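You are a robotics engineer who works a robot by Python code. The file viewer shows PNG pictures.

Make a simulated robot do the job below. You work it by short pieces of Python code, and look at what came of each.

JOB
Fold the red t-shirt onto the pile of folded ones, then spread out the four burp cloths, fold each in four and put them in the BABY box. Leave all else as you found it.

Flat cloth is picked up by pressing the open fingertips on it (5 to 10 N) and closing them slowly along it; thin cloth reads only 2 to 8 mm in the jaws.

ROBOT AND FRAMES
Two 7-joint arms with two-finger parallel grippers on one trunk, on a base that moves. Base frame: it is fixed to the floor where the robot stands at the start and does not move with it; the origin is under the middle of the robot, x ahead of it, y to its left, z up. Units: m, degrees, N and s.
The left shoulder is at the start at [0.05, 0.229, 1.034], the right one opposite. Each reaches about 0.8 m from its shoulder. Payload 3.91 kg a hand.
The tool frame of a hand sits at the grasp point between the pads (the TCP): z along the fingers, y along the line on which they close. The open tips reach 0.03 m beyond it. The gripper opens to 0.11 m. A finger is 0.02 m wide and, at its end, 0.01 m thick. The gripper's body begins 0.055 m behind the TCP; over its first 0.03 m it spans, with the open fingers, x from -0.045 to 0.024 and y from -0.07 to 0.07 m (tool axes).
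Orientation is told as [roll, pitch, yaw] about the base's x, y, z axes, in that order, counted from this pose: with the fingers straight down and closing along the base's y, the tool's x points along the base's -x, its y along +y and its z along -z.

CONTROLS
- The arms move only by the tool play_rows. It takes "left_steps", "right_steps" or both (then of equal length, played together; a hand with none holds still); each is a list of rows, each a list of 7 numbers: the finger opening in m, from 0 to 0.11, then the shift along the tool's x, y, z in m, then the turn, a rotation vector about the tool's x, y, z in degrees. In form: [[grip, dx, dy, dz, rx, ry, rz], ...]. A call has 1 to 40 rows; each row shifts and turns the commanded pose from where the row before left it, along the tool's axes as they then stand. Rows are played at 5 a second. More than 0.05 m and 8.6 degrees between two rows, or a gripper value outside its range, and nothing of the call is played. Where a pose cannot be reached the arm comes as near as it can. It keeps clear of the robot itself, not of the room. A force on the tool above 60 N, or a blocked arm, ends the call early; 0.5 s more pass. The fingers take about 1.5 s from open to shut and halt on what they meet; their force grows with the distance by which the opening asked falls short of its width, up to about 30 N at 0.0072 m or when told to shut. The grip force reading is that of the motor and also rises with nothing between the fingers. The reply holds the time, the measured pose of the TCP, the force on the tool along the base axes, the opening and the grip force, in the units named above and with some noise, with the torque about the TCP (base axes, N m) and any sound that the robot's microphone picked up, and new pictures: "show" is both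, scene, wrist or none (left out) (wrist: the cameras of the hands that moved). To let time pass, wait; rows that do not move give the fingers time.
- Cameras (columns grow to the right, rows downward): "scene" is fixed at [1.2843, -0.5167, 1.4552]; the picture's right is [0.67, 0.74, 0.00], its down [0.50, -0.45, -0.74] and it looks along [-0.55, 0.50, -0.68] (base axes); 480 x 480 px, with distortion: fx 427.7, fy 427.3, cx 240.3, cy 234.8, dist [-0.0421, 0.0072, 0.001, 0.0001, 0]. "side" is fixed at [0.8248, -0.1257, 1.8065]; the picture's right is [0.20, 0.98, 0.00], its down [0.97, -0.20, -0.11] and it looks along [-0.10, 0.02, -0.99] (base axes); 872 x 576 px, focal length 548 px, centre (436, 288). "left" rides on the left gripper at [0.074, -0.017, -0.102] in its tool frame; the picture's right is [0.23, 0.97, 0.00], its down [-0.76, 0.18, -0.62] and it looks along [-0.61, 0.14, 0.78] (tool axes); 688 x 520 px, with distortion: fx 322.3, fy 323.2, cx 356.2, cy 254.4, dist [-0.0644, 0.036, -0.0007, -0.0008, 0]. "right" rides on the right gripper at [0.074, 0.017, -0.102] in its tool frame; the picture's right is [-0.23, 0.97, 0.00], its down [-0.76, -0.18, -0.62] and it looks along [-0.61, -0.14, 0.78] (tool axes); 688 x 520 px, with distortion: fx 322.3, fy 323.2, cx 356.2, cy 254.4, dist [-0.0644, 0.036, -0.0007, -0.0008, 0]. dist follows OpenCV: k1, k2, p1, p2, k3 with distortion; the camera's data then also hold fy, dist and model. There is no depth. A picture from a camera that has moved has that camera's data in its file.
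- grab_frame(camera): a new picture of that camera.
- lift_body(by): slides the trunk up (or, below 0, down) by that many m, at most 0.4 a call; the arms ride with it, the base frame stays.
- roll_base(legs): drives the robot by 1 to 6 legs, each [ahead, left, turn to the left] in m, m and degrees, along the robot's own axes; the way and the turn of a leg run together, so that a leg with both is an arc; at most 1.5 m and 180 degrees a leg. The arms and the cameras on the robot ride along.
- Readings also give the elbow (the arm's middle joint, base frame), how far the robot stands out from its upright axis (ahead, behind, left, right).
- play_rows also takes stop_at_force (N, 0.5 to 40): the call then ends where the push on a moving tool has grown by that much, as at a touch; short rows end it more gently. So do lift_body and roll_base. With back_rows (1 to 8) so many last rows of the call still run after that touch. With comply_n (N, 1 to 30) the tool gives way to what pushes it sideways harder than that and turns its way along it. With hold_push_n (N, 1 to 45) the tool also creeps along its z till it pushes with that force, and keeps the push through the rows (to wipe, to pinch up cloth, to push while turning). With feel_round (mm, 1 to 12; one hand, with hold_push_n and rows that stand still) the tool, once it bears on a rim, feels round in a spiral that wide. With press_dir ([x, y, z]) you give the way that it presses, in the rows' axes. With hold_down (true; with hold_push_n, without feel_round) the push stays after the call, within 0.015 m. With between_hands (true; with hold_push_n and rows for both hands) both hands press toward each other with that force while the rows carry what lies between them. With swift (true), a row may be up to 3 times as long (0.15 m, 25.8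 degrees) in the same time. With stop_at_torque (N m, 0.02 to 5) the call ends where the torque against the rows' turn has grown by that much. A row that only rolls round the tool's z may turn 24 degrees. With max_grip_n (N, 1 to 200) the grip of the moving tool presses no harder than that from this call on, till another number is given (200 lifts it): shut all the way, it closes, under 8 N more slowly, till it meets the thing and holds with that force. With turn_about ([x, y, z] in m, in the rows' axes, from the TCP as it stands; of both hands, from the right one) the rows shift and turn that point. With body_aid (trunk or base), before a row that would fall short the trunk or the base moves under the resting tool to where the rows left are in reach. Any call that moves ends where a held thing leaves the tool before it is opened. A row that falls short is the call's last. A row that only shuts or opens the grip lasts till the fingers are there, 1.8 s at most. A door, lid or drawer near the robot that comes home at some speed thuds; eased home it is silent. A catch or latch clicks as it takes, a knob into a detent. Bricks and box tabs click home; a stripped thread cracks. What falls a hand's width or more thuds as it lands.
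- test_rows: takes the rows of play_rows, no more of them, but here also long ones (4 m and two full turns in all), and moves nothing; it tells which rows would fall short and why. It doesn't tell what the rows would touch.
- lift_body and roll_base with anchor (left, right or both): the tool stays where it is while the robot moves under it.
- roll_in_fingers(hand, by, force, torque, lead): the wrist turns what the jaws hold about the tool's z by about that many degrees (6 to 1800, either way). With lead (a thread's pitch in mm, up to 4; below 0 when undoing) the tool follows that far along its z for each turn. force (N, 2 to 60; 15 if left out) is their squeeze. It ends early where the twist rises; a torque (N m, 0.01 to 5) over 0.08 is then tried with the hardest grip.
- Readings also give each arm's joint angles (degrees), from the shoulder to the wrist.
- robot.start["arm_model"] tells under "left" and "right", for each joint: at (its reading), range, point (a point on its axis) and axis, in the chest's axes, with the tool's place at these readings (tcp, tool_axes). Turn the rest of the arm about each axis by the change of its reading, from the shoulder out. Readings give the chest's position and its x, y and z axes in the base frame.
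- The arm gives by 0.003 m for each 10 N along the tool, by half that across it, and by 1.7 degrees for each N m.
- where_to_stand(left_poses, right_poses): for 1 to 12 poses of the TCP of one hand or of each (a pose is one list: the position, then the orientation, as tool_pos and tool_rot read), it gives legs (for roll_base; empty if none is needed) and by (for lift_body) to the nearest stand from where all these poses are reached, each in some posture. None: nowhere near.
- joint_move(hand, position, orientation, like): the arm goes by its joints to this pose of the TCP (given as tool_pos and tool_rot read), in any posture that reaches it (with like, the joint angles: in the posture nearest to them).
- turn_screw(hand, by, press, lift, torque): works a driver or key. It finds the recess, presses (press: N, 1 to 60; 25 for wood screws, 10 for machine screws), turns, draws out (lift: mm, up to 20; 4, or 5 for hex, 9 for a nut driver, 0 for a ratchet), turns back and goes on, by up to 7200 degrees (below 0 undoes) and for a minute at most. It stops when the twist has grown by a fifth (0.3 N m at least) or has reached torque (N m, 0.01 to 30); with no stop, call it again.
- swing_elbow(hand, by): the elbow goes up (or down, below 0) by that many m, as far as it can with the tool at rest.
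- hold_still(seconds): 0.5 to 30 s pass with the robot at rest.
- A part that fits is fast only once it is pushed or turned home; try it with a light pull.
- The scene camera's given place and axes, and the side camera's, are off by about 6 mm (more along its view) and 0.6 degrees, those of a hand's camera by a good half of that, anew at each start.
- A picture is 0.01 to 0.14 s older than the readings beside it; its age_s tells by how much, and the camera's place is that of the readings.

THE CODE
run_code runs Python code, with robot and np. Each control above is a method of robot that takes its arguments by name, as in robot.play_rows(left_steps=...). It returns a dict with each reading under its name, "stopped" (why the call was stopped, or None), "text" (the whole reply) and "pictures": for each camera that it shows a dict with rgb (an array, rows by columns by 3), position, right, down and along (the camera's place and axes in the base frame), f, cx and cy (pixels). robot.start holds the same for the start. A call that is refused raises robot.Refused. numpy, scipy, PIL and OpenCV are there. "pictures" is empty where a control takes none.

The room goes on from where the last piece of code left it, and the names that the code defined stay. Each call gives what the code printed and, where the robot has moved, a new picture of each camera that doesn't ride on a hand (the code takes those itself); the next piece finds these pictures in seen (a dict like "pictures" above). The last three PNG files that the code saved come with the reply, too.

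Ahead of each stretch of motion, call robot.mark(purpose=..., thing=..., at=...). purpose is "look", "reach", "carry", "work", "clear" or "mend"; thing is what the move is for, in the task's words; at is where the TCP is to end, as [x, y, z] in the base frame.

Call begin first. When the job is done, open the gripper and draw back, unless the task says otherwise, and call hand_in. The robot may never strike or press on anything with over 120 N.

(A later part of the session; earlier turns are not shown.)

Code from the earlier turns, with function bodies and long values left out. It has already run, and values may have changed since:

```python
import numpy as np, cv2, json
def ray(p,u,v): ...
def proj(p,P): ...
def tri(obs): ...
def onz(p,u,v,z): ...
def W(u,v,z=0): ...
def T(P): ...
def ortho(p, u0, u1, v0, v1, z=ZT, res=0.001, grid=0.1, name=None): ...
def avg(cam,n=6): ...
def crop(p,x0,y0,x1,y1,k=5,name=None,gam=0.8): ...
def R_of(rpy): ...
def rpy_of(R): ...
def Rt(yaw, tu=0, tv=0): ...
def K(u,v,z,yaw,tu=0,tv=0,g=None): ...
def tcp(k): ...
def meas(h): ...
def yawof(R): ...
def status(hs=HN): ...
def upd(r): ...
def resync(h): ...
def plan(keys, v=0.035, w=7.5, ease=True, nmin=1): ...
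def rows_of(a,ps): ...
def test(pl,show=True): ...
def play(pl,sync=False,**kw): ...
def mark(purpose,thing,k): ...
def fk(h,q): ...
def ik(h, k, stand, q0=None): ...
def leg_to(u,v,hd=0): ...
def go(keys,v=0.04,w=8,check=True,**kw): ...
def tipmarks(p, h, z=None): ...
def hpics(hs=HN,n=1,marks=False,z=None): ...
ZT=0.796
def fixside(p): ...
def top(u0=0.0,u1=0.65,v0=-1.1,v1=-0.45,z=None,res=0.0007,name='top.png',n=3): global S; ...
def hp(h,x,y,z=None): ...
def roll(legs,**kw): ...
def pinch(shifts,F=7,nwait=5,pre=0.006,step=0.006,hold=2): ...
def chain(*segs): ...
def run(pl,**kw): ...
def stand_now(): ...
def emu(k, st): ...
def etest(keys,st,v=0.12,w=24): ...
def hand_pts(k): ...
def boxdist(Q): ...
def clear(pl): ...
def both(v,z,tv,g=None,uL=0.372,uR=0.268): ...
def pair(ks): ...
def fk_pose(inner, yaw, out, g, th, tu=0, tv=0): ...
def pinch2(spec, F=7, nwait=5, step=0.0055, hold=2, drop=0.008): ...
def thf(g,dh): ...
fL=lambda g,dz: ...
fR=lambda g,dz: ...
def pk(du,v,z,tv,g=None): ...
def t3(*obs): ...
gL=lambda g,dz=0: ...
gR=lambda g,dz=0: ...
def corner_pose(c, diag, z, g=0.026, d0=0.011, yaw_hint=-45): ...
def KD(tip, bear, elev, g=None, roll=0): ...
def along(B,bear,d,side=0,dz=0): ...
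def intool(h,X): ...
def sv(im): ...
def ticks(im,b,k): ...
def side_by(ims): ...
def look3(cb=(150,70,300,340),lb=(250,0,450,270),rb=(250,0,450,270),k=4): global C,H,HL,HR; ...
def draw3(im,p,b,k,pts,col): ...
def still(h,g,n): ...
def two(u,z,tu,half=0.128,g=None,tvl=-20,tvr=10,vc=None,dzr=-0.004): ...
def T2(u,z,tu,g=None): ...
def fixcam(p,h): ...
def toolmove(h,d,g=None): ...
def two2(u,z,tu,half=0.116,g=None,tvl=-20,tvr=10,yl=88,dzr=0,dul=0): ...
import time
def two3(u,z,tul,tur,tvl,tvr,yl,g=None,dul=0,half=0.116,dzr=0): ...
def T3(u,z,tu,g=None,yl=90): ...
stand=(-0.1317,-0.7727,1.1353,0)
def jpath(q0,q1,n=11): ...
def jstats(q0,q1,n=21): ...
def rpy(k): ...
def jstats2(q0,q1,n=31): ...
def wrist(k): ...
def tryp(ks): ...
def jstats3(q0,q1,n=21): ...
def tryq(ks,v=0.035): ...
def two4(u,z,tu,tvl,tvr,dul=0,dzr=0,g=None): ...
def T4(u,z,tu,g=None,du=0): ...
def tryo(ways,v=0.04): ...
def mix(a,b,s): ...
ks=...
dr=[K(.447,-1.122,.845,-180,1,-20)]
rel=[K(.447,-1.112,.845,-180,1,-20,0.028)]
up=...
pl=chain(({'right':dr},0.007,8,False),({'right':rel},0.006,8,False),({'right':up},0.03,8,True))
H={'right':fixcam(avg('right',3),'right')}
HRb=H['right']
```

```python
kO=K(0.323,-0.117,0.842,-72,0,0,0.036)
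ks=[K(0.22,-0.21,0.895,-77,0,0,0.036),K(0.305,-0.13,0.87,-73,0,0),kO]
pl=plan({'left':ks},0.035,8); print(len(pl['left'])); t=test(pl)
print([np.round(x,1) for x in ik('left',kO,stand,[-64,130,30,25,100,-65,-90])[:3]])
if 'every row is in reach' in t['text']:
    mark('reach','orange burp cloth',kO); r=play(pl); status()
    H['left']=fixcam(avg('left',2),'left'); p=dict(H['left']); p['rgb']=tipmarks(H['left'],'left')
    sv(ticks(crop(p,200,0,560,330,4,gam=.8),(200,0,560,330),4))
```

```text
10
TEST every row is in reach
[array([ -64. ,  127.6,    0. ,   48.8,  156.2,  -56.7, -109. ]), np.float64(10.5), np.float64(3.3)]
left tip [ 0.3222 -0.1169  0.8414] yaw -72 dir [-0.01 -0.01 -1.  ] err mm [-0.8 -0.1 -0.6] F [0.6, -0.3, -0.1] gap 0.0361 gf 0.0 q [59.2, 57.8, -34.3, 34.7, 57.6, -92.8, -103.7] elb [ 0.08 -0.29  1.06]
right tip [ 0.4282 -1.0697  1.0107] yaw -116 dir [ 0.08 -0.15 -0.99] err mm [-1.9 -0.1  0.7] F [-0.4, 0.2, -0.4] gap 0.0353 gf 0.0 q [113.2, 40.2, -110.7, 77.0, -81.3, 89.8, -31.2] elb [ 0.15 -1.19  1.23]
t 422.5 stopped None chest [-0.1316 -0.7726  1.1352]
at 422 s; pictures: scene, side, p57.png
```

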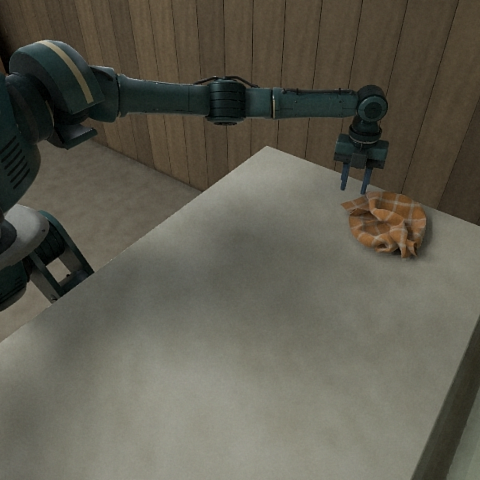

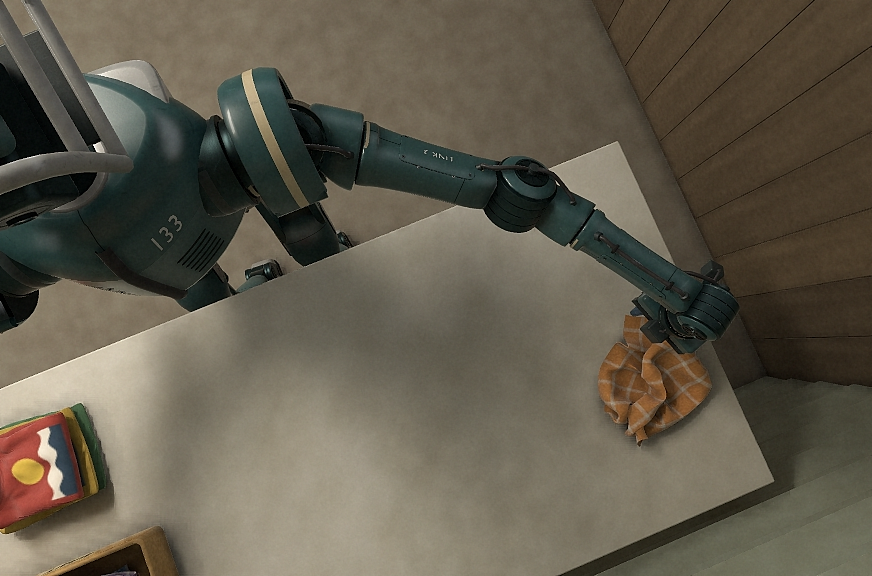

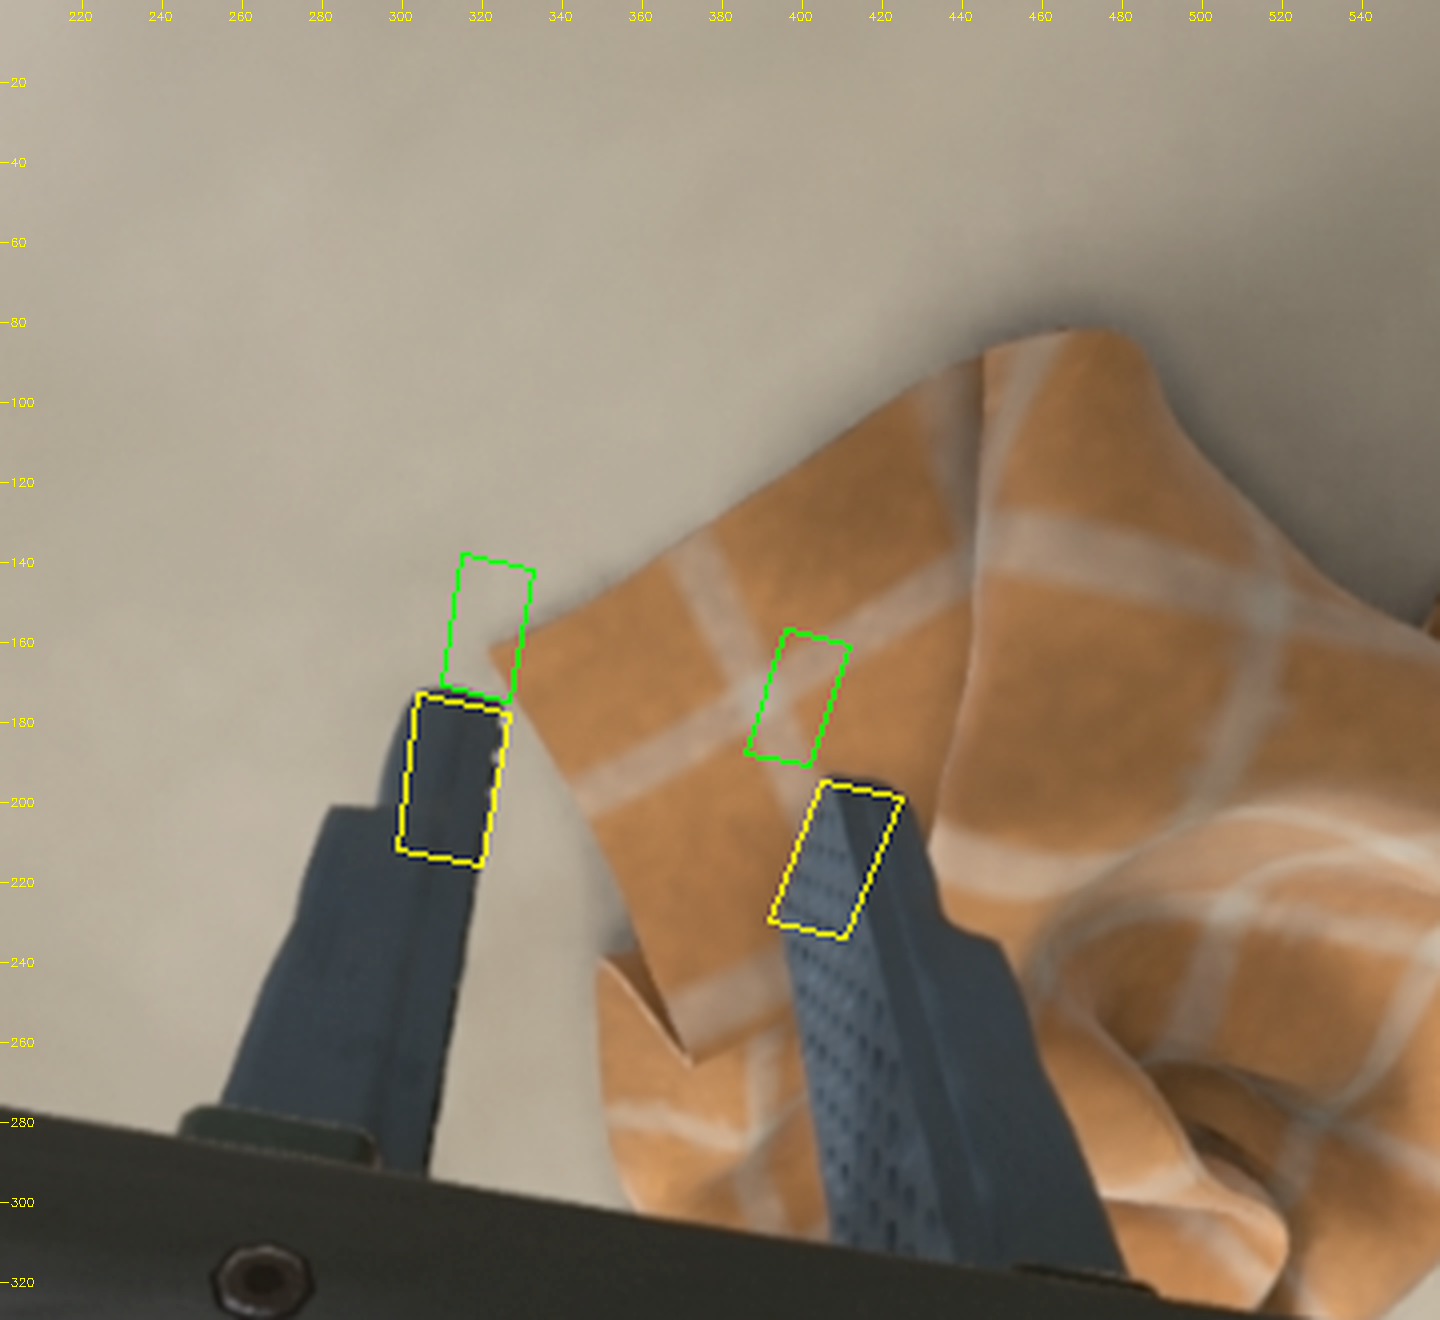

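```python
c=hp('left',322,162,ZT+0.002); a=hp('left',430,96,ZT+0.002); b=hp('left',346,200,ZT+0.002); print(c,a,b)
ea=(a-c)[:2]/np.linalg.norm((a-c)[:2]); eb=(b-c)[:2]/np.linalg.norm((b-c)[:2]); d=(ea+eb)/np.linalg.norm(ea+eb); print(np.degrees(np.arctan2(ea[1],ea[0])),np.degrees(np.arctan2(eb[1],eb[0])),d)
S=fixside(avg('side',3)); C=avg('scene',4)
print('overhang stripe',t3((H['left'],433,213),(C,372,212)), 'other',t3((H['left'],444,140),(C,368.5,199)))
for z in (0.815,0.83):
    for p in ((443,160),(438,195),(433,213)):
        x=hp('left',*p,z); print(z,np.round(x,3),round((x-c)[:2]@d,3),round((x-c)[:2]@np.array([-d[1],d[0]]),3))
k,sg,yaw=corner_pose(c,d,0.808,g=0.04,d0=0.013,yaw_hint=-72); print(T(k['tip']),yaw)
```

```text
[ 0.3016 -0.1259  0.798 ] [ 0.332  -0.0665  0.798 ] [ 0.3254 -0.14    0.798 ]
62.91791443833581 -30.597318598013825 [0.9605 0.2783]
overhang stripe (array([ 0.3803, -0.117 ,  0.8   ]), np.float64(0.0045)) other (array([ 0.3538, -0.0778,  0.8032]), np.float64(0.0035))
0.815 [ 0.352 -0.086  0.815] 0.06 0.025
0.815 [ 0.363 -0.102  0.815] 0.065 0.006
0.815 [ 0.368 -0.113  0.815] 0.067 -0.006
0.83 [ 0.345 -0.082  0.83 ] 0.054 0.03
0.83 [ 0.355 -0.098  0.83 ] 0.059 0.012
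0.83 [ 0.36  -0.107  0.83 ] 0.061 0.002
[ 0.3333 -0.1168  0.808 ] -73.839702079839
at 422 s; pictures: none, as the robot has not moved
```

```python
k,sg,yaw=corner_pose(c,d,0.808,g=0.038,d0=0.0125,yaw_hint=-72)
mark('reach','orange burp cloth',k); go({'left':[k]},0.016,8)
r=pinch({'left':0},F=7.5); status()
H['left']=fixcam(avg('left',2),'left'); sv(ticks(crop(H['left'],200,50,560,330,3,gam=.8),(200,50,560,330),3))
```

```text
left tip [ 0.3318 -0.1169  0.7979] yaw -74 dir [-0.  0. -1.] err mm [0.  0.  2.2] F [0.1, 0.2, 7.4] gap 0.0023 gf 29.8 q [61.8, 51.7, -35.8, 21.9, 54.9, -85.1, -110.3] elb [ 0.1  -0.31  1.05]
right tip [ 0.4281 -1.0704  1.0108] yaw -116 dir [ 0.08 -0.14 -0.99] err mm [-1.7 -0.7  0.8] F [-0.4, 0.3, -0.2] gap 0.0353 gf 0.0 q [113.2, 40.1, -110.7, 76.9, -81.2, 89.8, -31.2] elb [ 0.15 -1.19  1.23]
t 428.4 stopped None chest [-0.1324 -0.7732  1.1351]
at 428 s; pictures: scene, side, p58.png
```

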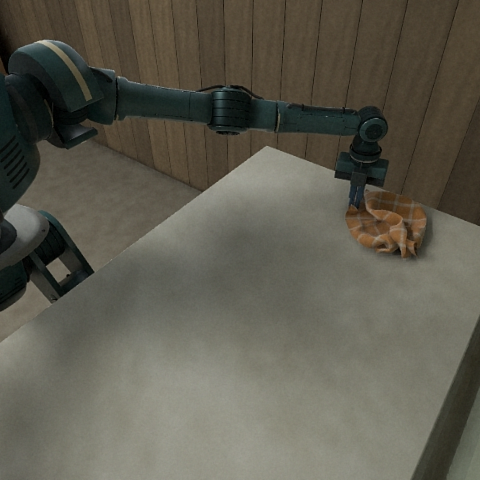

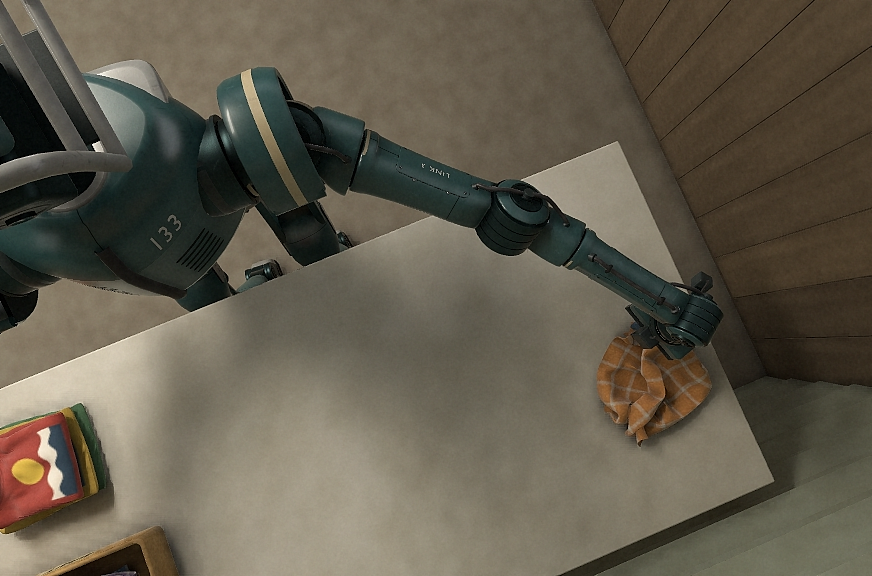

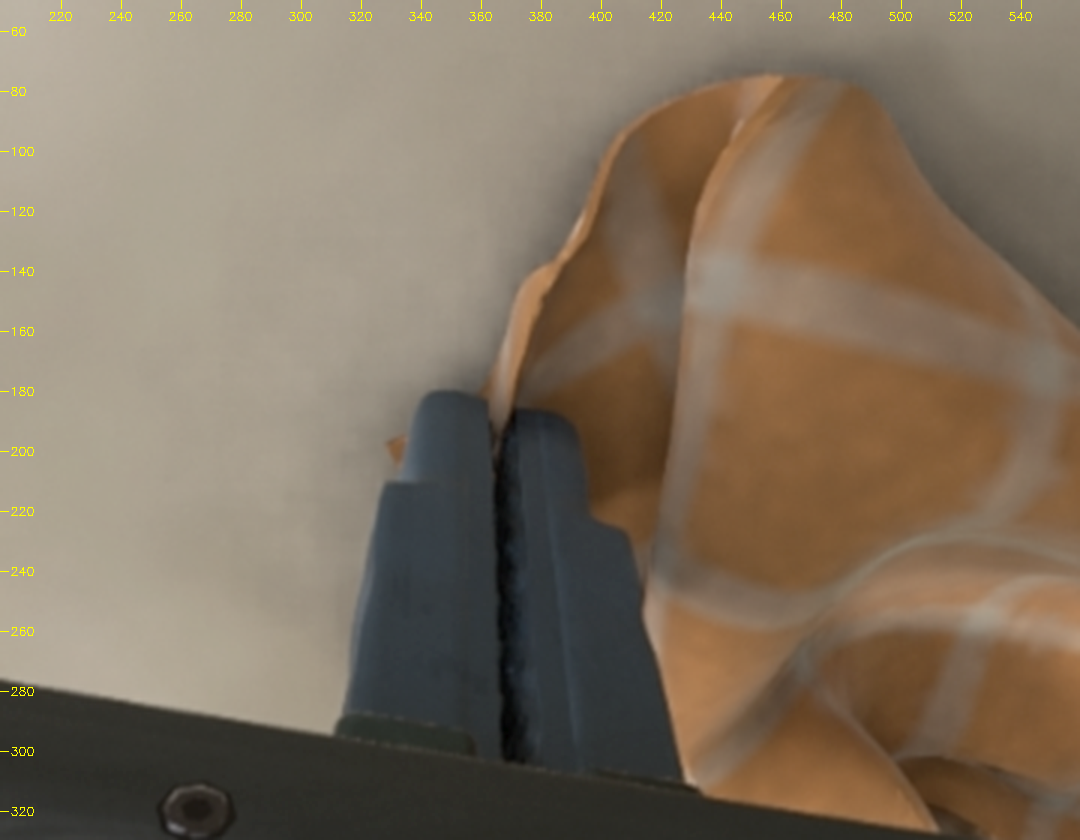

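```python
L=[K(0.331,-0.122,0.85,-72,1,1),K(0.335,-0.20,1.0,-52,8,8),K(0.335,-0.39,1.16,-22,16,9),K(0.32,-0.60,1.24,8,22,5)]
R=[KD((0.425,-1.055,1.025),72,-82),KD((0.39,-0.97,1.06),80,-58),KD((0.34,-0.86,1.09),78,-30),KD((0.30,-0.745,1.10),76,-6,g=0.03)]
pl=plan({'left':L,'right':R},0.037,8); print(len(pl['left']),clear(pl)); t=test(pl)
r0=R[-1]
pl2=chain(({'left':L,'right':R},0.037,8,True),({'left':[K(0.42,-0.62,1.0,-30,5,0),K(0.487,-0.63,0.812,-60,0,0)],'right':[KD((0.3,-0.85,1.1),76,-6)]*2},0.06,12,False)); t2=test(pl2)
if 'every row is in reach' in t['text'] and 'every row is in reach' in t2['text']:
    mark('work','orange burp cloth',L[-1]); r=play(pl); status(); time.sleep(2.4)
```

```text
21 {'left': (np.float64(0.57), np.float64(0.096)), 'right': (np.float64(0.151), np.float64(0.268))}
TEST every row is in reach
TEST every row is in reach
left tip [ 0.3191 -0.6     1.2383] yaw 8 dir [ 0.37  0.08 -0.93] err mm [-0.9 -0.2 -1.7] F [0.0, -1.6, -0.7] gap 0.0023 gf 30.1 q [136.9, 36.0, -94.3, 93.1, 108.4, -103.2, 64.6] elb [ 0.1  -0.38  1.33]
right tip [ 0.3003 -0.7432  1.0996] yaw -107 dir [ 0.24  0.96 -0.11] err mm [-0.1  1.8 -0.4] F [1.9, -1.2, 1.6] gap 0.0293 gf 0.0 q [86.8, 51.3, -88.7, 121.6, -51.0, 8.7, -41.2] elb [ 0.13 -1.23  1.12]
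t 433.1 stopped None chest [-0.1319 -0.7726  1.1359]
at 433 s; pictures: scene, side
```

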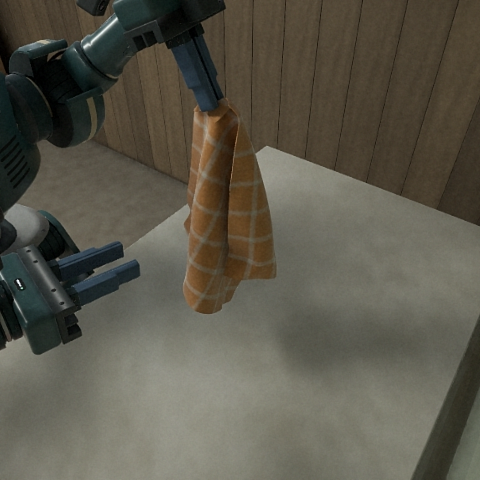

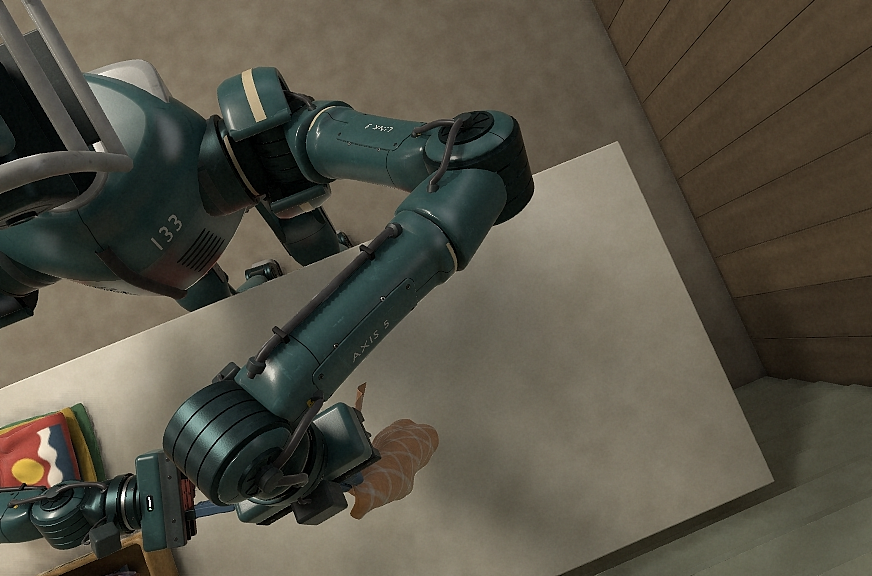

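```python
time.sleep(2.4)
C=avg('scene',2); S=fixside(avg('side',2)); HR=fixcam(avg('right',1),'right'); HL=fixcam(avg('left',1),'left')
sv(side_by([ticks(crop(C,150,80,300,350,4,gam=.7),(150,80,300,350),4),ticks(crop(S,320,375,440,535,6,gam=.7),(320,375,440,535),6)]))
sv(side_by([ticks(crop(HR,220,0,480,320,3,gam=.8),(220,0,480,320),3),ticks(crop(HL,240,0,520,260,3,gam=.9),(240,0,520,260),3)]))
```

```text
at 437 s; pictures: p59.png, p60.png
```

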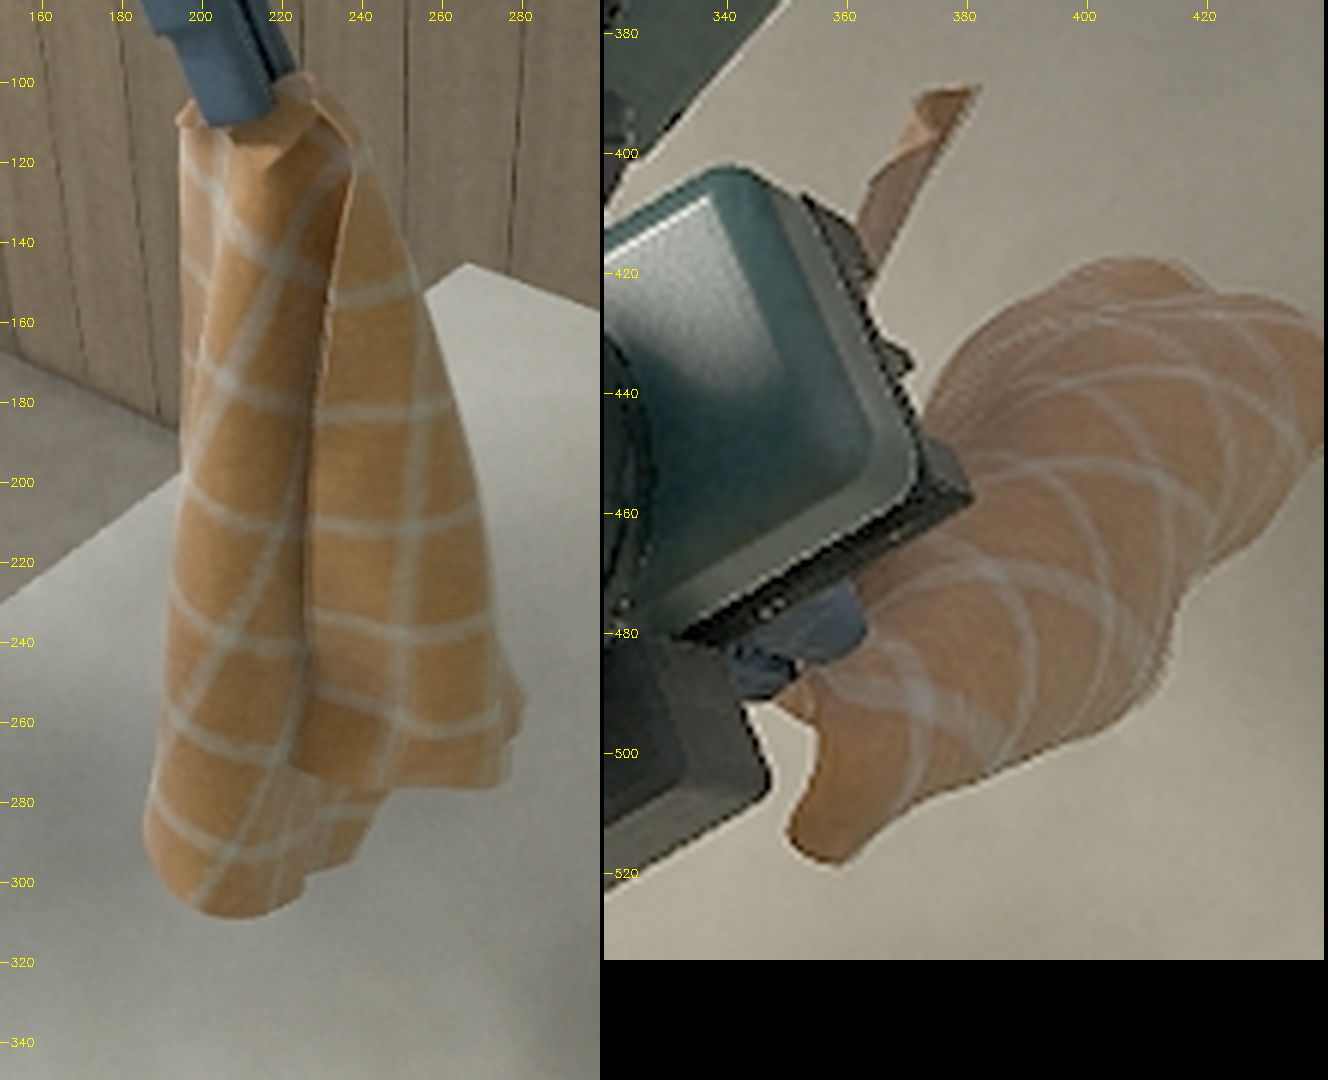

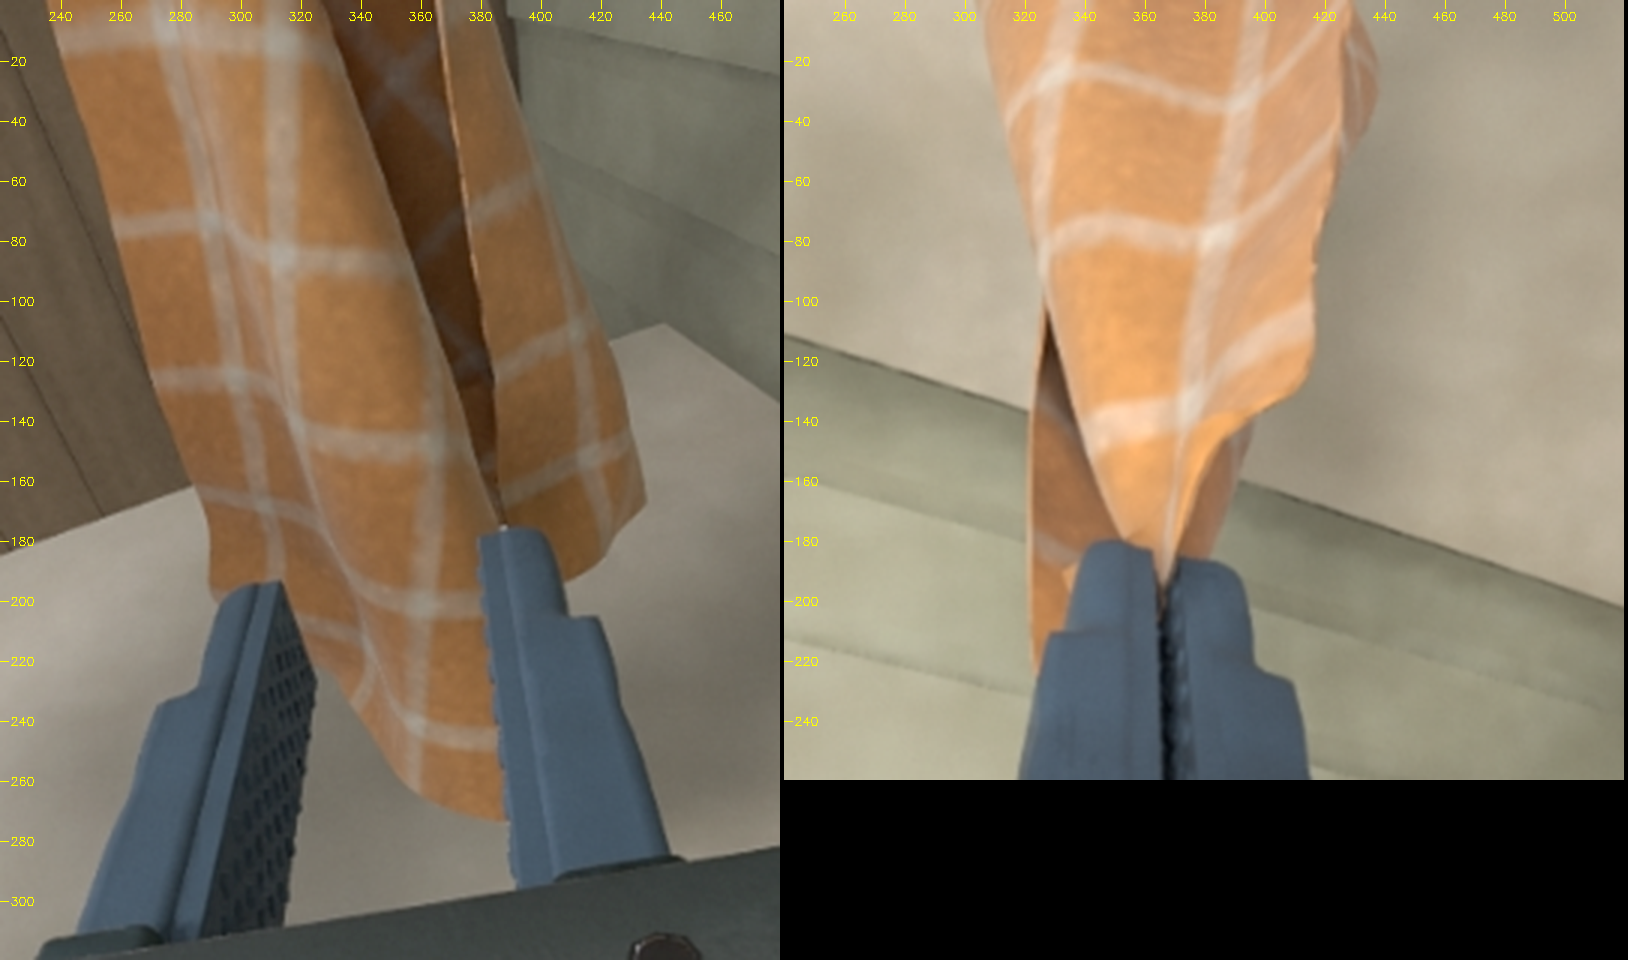

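```python
time.sleep(1.5)
C=avg('scene',4); HR=fixcam(avg('right',3),'right')
sv(side_by([ticks(crop(C,195,95,290,320,5,gam=.7),(195,95,290,320),5),ticks(crop(HR,310,0,450,230,5,gam=.8),(310,0,450,230),5)]))
```

```text
at 438 s; pictures: p61.png
```

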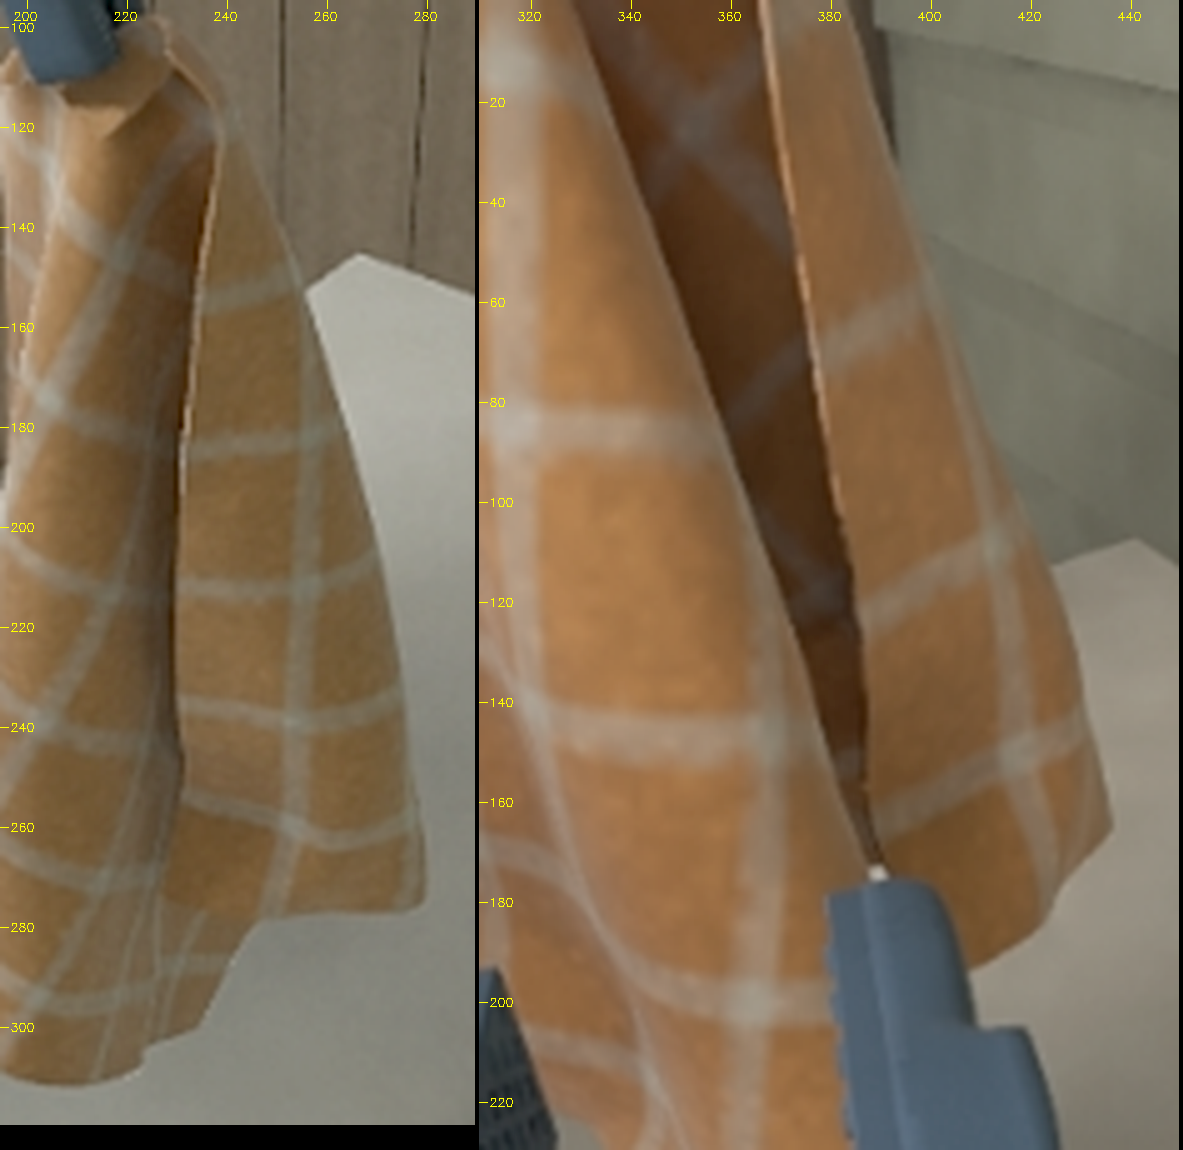

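```python
se=[(234,156),(231,185),(230,212),(230,235),(231,254)]; re=[(367,10),(377,72),(386,124),(389,167)]
for a in se:
    print(a,[ (b,)+t3((C,*a),(HR,*b)) for b in re if t3((C,*a),(HR,*b))[1]<0.008])
ss=[(256,151),(256,182),(255,212),(254,238),(253,260)]; rs=[(398,59),(413,109),(417,151)]
for a in ss:
    print('sheet',a,[ (b,)+t3((C,*a),(HR,*b)) for b in rs if t3((C,*a),(HR,*b))[1]<0.008])
nb=[(219,146),(204,175),(216,214),(203,239)]; rn=[(316,14),(317,85),(320,143),(367,148),(365,200)]
for a in nb:
    print('nb',a,[ (b,)+t3((C,*a),(HR,*b)) for b in rn if t3((C,*a),(HR,*b))[1]<0.005])
```

```text
(234, 156) []
(231, 185) [((367, 10), array([ 0.3555, -0.6214,  1.1561]), np.float64(0.004))]
(230, 212) [((377, 72), array([ 0.3549, -0.6245,  1.1184]), np.float64(0.0026))]
(230, 235) [((386, 124), array([ 0.3544, -0.6253,  1.0801]), np.float64(0.0027))]
(231, 254) [((389, 167), array([ 0.3516, -0.6209,  1.04  ]), np.float64(0.0027))]
sheet (256, 151) []
sheet (256, 182) []
sheet (255, 212) [((398, 59), array([ 0.3783, -0.6044,  1.1166]), np.float64(0.0027))]
sheet (254, 238) [((413, 109), array([ 0.3826, -0.6114,  1.0791]), np.float64(0.0035))]
sheet (253, 260) [((417, 151), array([ 0.3822, -0.6122,  1.0404]), np.float64(0.0026))]
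nb (219, 146) []
nb (204, 175) [((316, 14), array([ 0.3221, -0.6305,  1.1628]), np.float64(0.0029))]
nb (216, 214) [((320, 143), array([ 0.3024, -0.5909,  1.0675]), np.float64(0.0019))]
nb (203, 239) [((367, 148), array([ 0.3305, -0.651 ,  1.0791]), np.float64(0.0024))]
at 438 s; pictures: none, as the robot has not moved
```

```python
Rk=[KD((0.345,-0.70,1.14),86,-5,g=0.025),KD((0.3655,-0.647,1.16),92,-4,g=0.024)]
mark('reach','orange burp cloth',Rk[-1]); r=go({'right':Rk},0.028,8); status(); time.sleep(0.8)
C=avg('scene',2); HR2=fixcam(avg('right',2),'right')
sv(side_by([ticks(crop(C,170,95,290,320,4,gam=.7),(170,95,290,320),4),ticks(crop(HR2,260,40,440,280,5,gam=.8),(260,40,440,280),5)]))
```

```text
left tip [ 0.3193 -0.5997  1.238 ] yaw 7 dir [ 0.37  0.08 -0.93] err mm [-0.7  0.2 -2. ] F [-0.1, -1.3, -0.6] gap 0.0023 gf 30.0 q [136.9, 36.0, -94.4, 93.1, 108.3, -103.2, 64.4] elb [ 0.1  -0.38  1.33]
right tip [ 0.3662 -0.6451  1.1596] yaw -90 dir [-0.03  1.   -0.07] err mm [ 0.4  2.  -0.4] F [2.1, -0.9, 2.4] gap 0.0247 gf 0.0 q [80.8, 22.5, -69.2, 84.8, -39.9, 38.3, -56.8] elb [ 0.21 -1.1   1.1 ]
t 439.9 stopped None chest [-0.1318 -0.7726  1.1359]
at 440 s; pictures: scene, side, p62.png
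```

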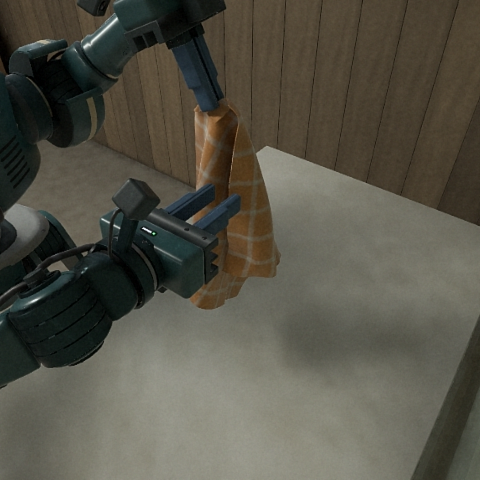

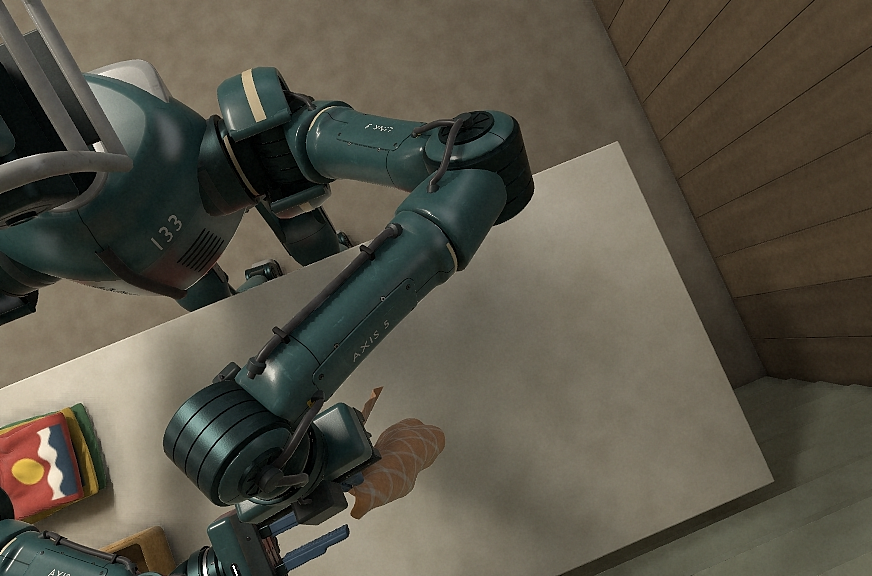

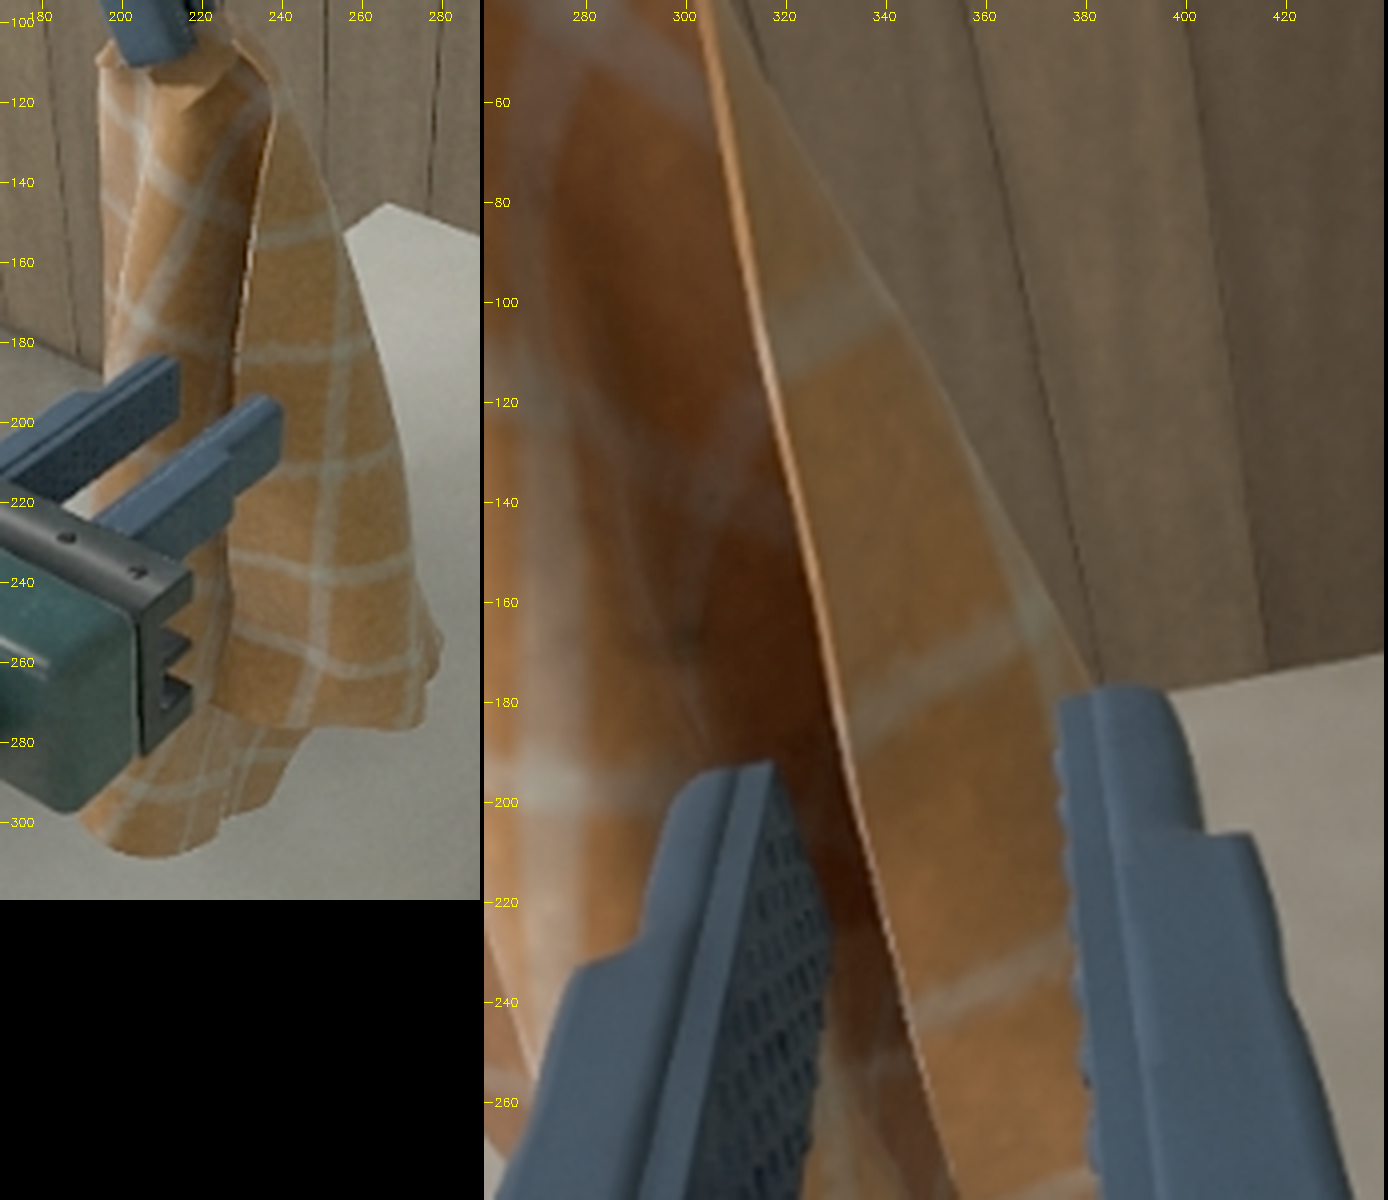

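```python
X,e=t3((C,228.5,183.5),(HR2,332,187)); print(X,e,intool('right',W(*X)))
X,e=t3((C,232,155),(HR2,316,110)); print(X,e,intool('right',W(*X)))
X,e=t3((C,254,182),(HR2,369,164)); print('sheet',X,e,intool('right',W(*X)))
X,e=t3((HR,367,10),(HR2,332,187)); print('two right views',X,e,intool('right',W(*X)))
for i in range(8):
    p=avg('right',1); row=p['rgb'][168:173].astype(float).mean(0).sum(1); j=315+int(np.argmax(row[315:345])); print(j,end=' ')
```

```text
[ 0.3552 -0.6267  1.1629] 0.0024 [ 0.0047 -0.0104  0.0185]
[ 0.3572 -0.6208  1.1993] 0.0025 [ 0.0415 -0.0083  0.0216]
sheet [ 0.3739 -0.6021  1.1589] 0.0026 [0.0026 0.0092 0.0426]
two right views [ 0.3563 -0.6209  1.1548] 0.0027 [-0.0029 -0.0091  0.0248]
328 328 328 328 328 328 328 328
at 440 s; pictures: none, as the robot has not moved
```

```python
m=meas('right')
def tp(d): return np.round(proj(HR2,m['tip']+m['R']@np.array(d)),1)
for d in ([0.01,-0.0124,0],[-0.01,-0.0124,0],[0.01,0.0124,0],[0.01,-0.0124,0.021],[-0.01,-0.0124,0.021],[0.01,-0.0095,0.021],[-0.01,-0.0095,0.021],[0.01,-0.0224,0.021],[0.01,-0.0224,0.04]): print(d,tp(d))
```

```text
[0.01, -0.0124, 0] [318.8 192.3]
[-0.01, -0.0124, 0] [330.8 228.2]
[0.01, 0.0124, 0] [372.5 180.8]
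[0.01, -0.0124, 0.021] [322.5 172.7]
[-0.01, -0.0124, 0.021] [333.1 206.4]
[0.01, -0.0095, 0.021] [328.  171.4]
[-0.01, -0.0095, 0.021] [338.3 205.3]
[0.01, -0.0224, 0.021] [303.7 176.9]
[0.01, -0.0224, 0.04] [308.  162.1]
at 440 s; pictures: none, as the robot has not moved
```

```python
k1=toolmove('right',[0,0.0008,0.026],0.024); k2=toolmove('right',[0,0.003,0.042],0.022); k3=toolmove('right',[-0.002,0.001,0.046],0.009)
pl=chain(({'right':[k1,k2]},0.011,8,False),({'right':[k3]},0.002,8,False)); print(len(pl['right']))
mark('reach','orange burp cloth',k3); r=run(pl); status()
C=avg('scene',1); HR2=fixcam(avg('right',1),'right')
sv(side_by([ticks(crop(C,170,95,290,320,4,gam=.7),(170,95,290,320),4),ticks(crop(HR2,260,40,440,280,5,gam=.8),(260,40,440,280),5)]))
```

```text
7
left tip [ 0.3192 -0.5996  1.238 ] yaw 7 dir [ 0.37  0.08 -0.93] err mm [-0.8  0.3 -2. ] F [-0.2, -1.3, -0.6] gap 0.0023 gf 30.2 q [136.9, 36.0, -94.4, 93.1, 108.3, -103.2, 64.4] elb [ 0.1  -0.38  1.33]
right tip [ 0.3657 -0.6     1.1537] yaw -89 dir [-0.03  1.   -0.07] err mm [ 0.5  1.4 -1.1] F [2.2, -1.0, 2.4] gap 0.0076 gf 0.0 q [81.4, 15.7, -71.0, 80.5, -41.8, 35.4, -56.5] elb [ 0.22 -1.07  1.1 ]
t 441.6 stopped None chest [-0.1319 -0.7726  1.1359]
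at 442 s; pictures: scene, side, p63.png
```

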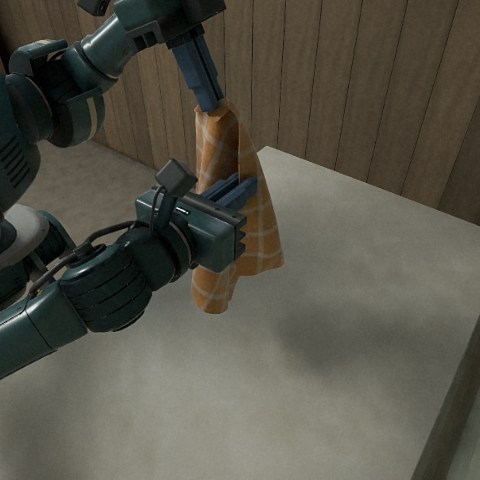

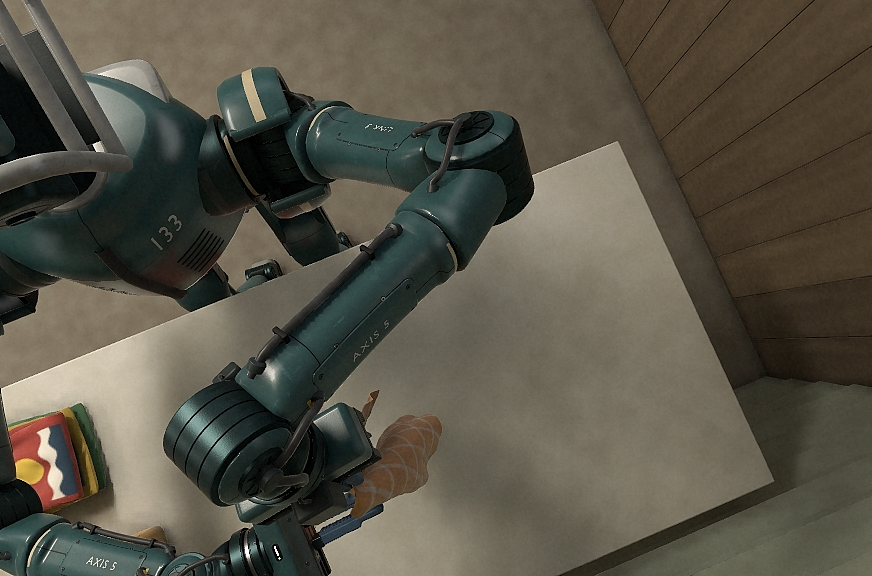

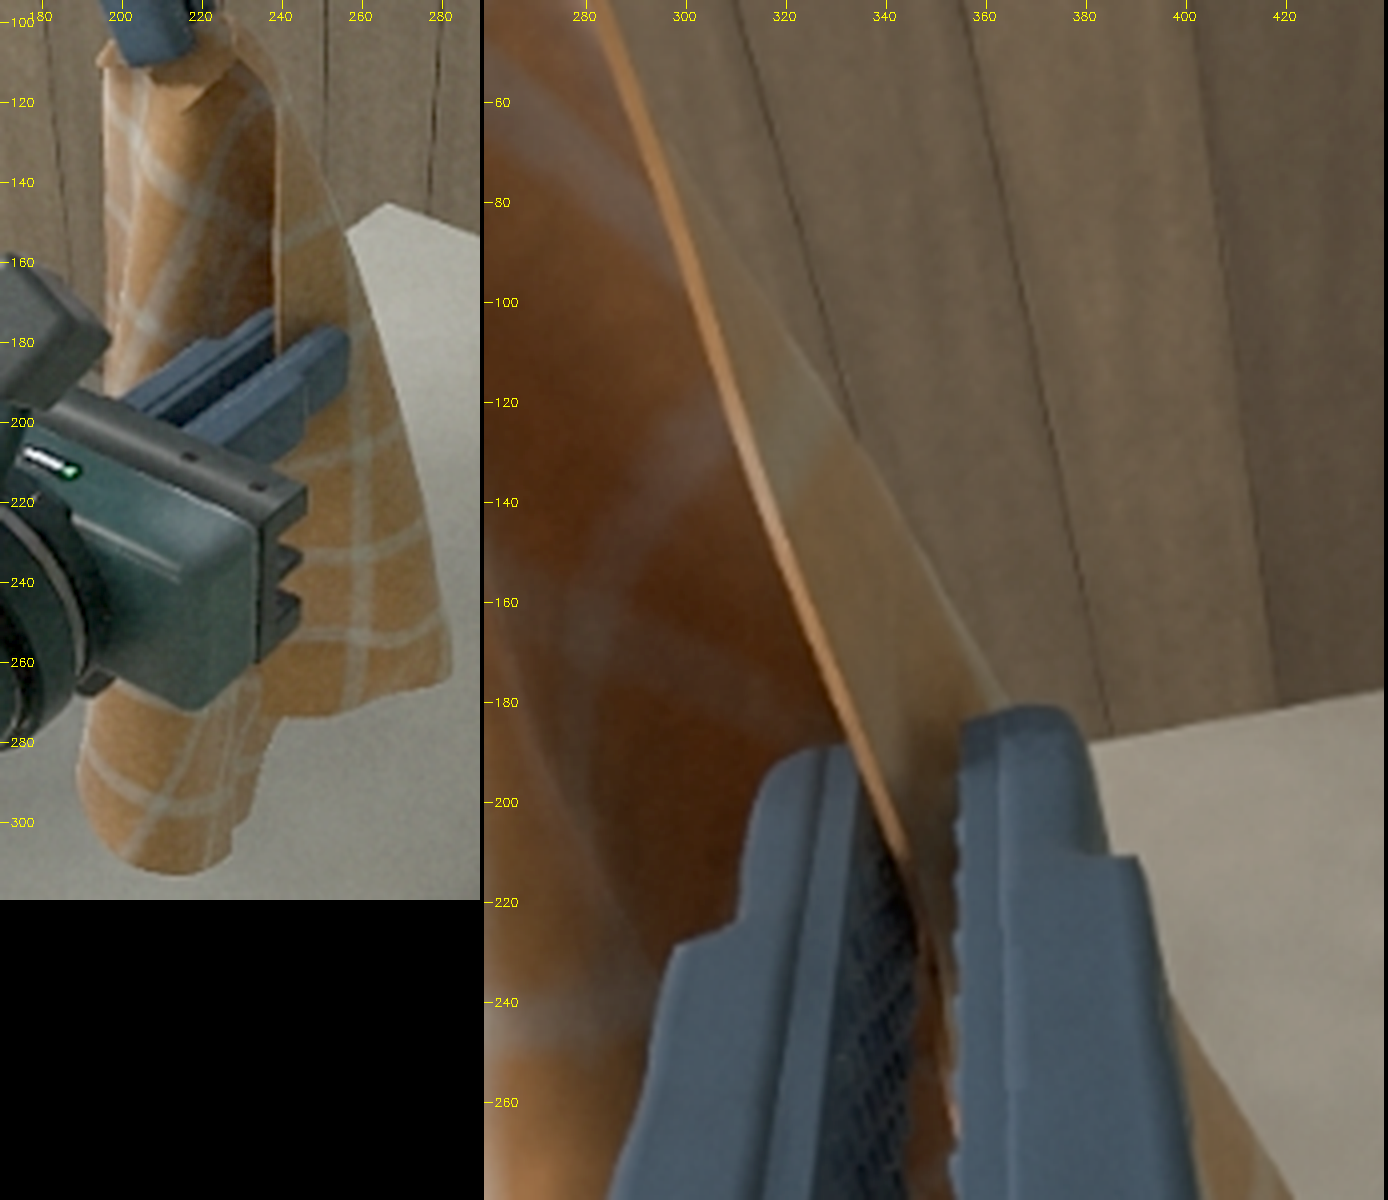

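```python
Rk=[KD((0.375,-0.596,1.125),80,-5,g=0.009),KD((0.382,-0.598,1.08),70,-6,g=0.009),KD((0.384,-0.598,1.03),66,-7,g=0.009)]
mark('work','orange burp cloth',Rk[-1]); r=go({'right':Rk},0.014,4); status()
C=avg('scene',1); HR2=fixcam(avg('right',1),'right')
sv(side_by([ticks(crop(C,170,95,310,335,4,gam=.7),(170,95,310,335),4),ticks(crop(HR2,260,40,460,280,5,gam=.8),(260,40,460,280),5)]))
```

```text
left tip [ 0.3191 -0.5995  1.2381] yaw 7 dir [ 0.37  0.08 -0.93] err mm [-0.9  0.4 -1.9] F [-0.3, -1.6, -0.8] gap 0.0023 gf 29.9 q [136.9, 36.0, -94.4, 93.1, 108.3, -103.2, 64.4] elb [ 0.1  -0.38  1.33]
right tip [ 0.3841 -0.5977  1.0291] yaw -115 dir [ 0.41  0.9  -0.13] err mm [ 0.1  0.4 -0.9] F [2.2, -1.5, 1.1] gap 0.0076 gf 0.0 q [97.6, 15.4, -113.6, 96.6, -42.6, -19.4, -38.7] elb [ 0.22 -1.07  1.17]
t 444.9 stopped None chest [-0.1319 -0.7726  1.1359]
at 445 s; pictures: scene, side, p64.png
```

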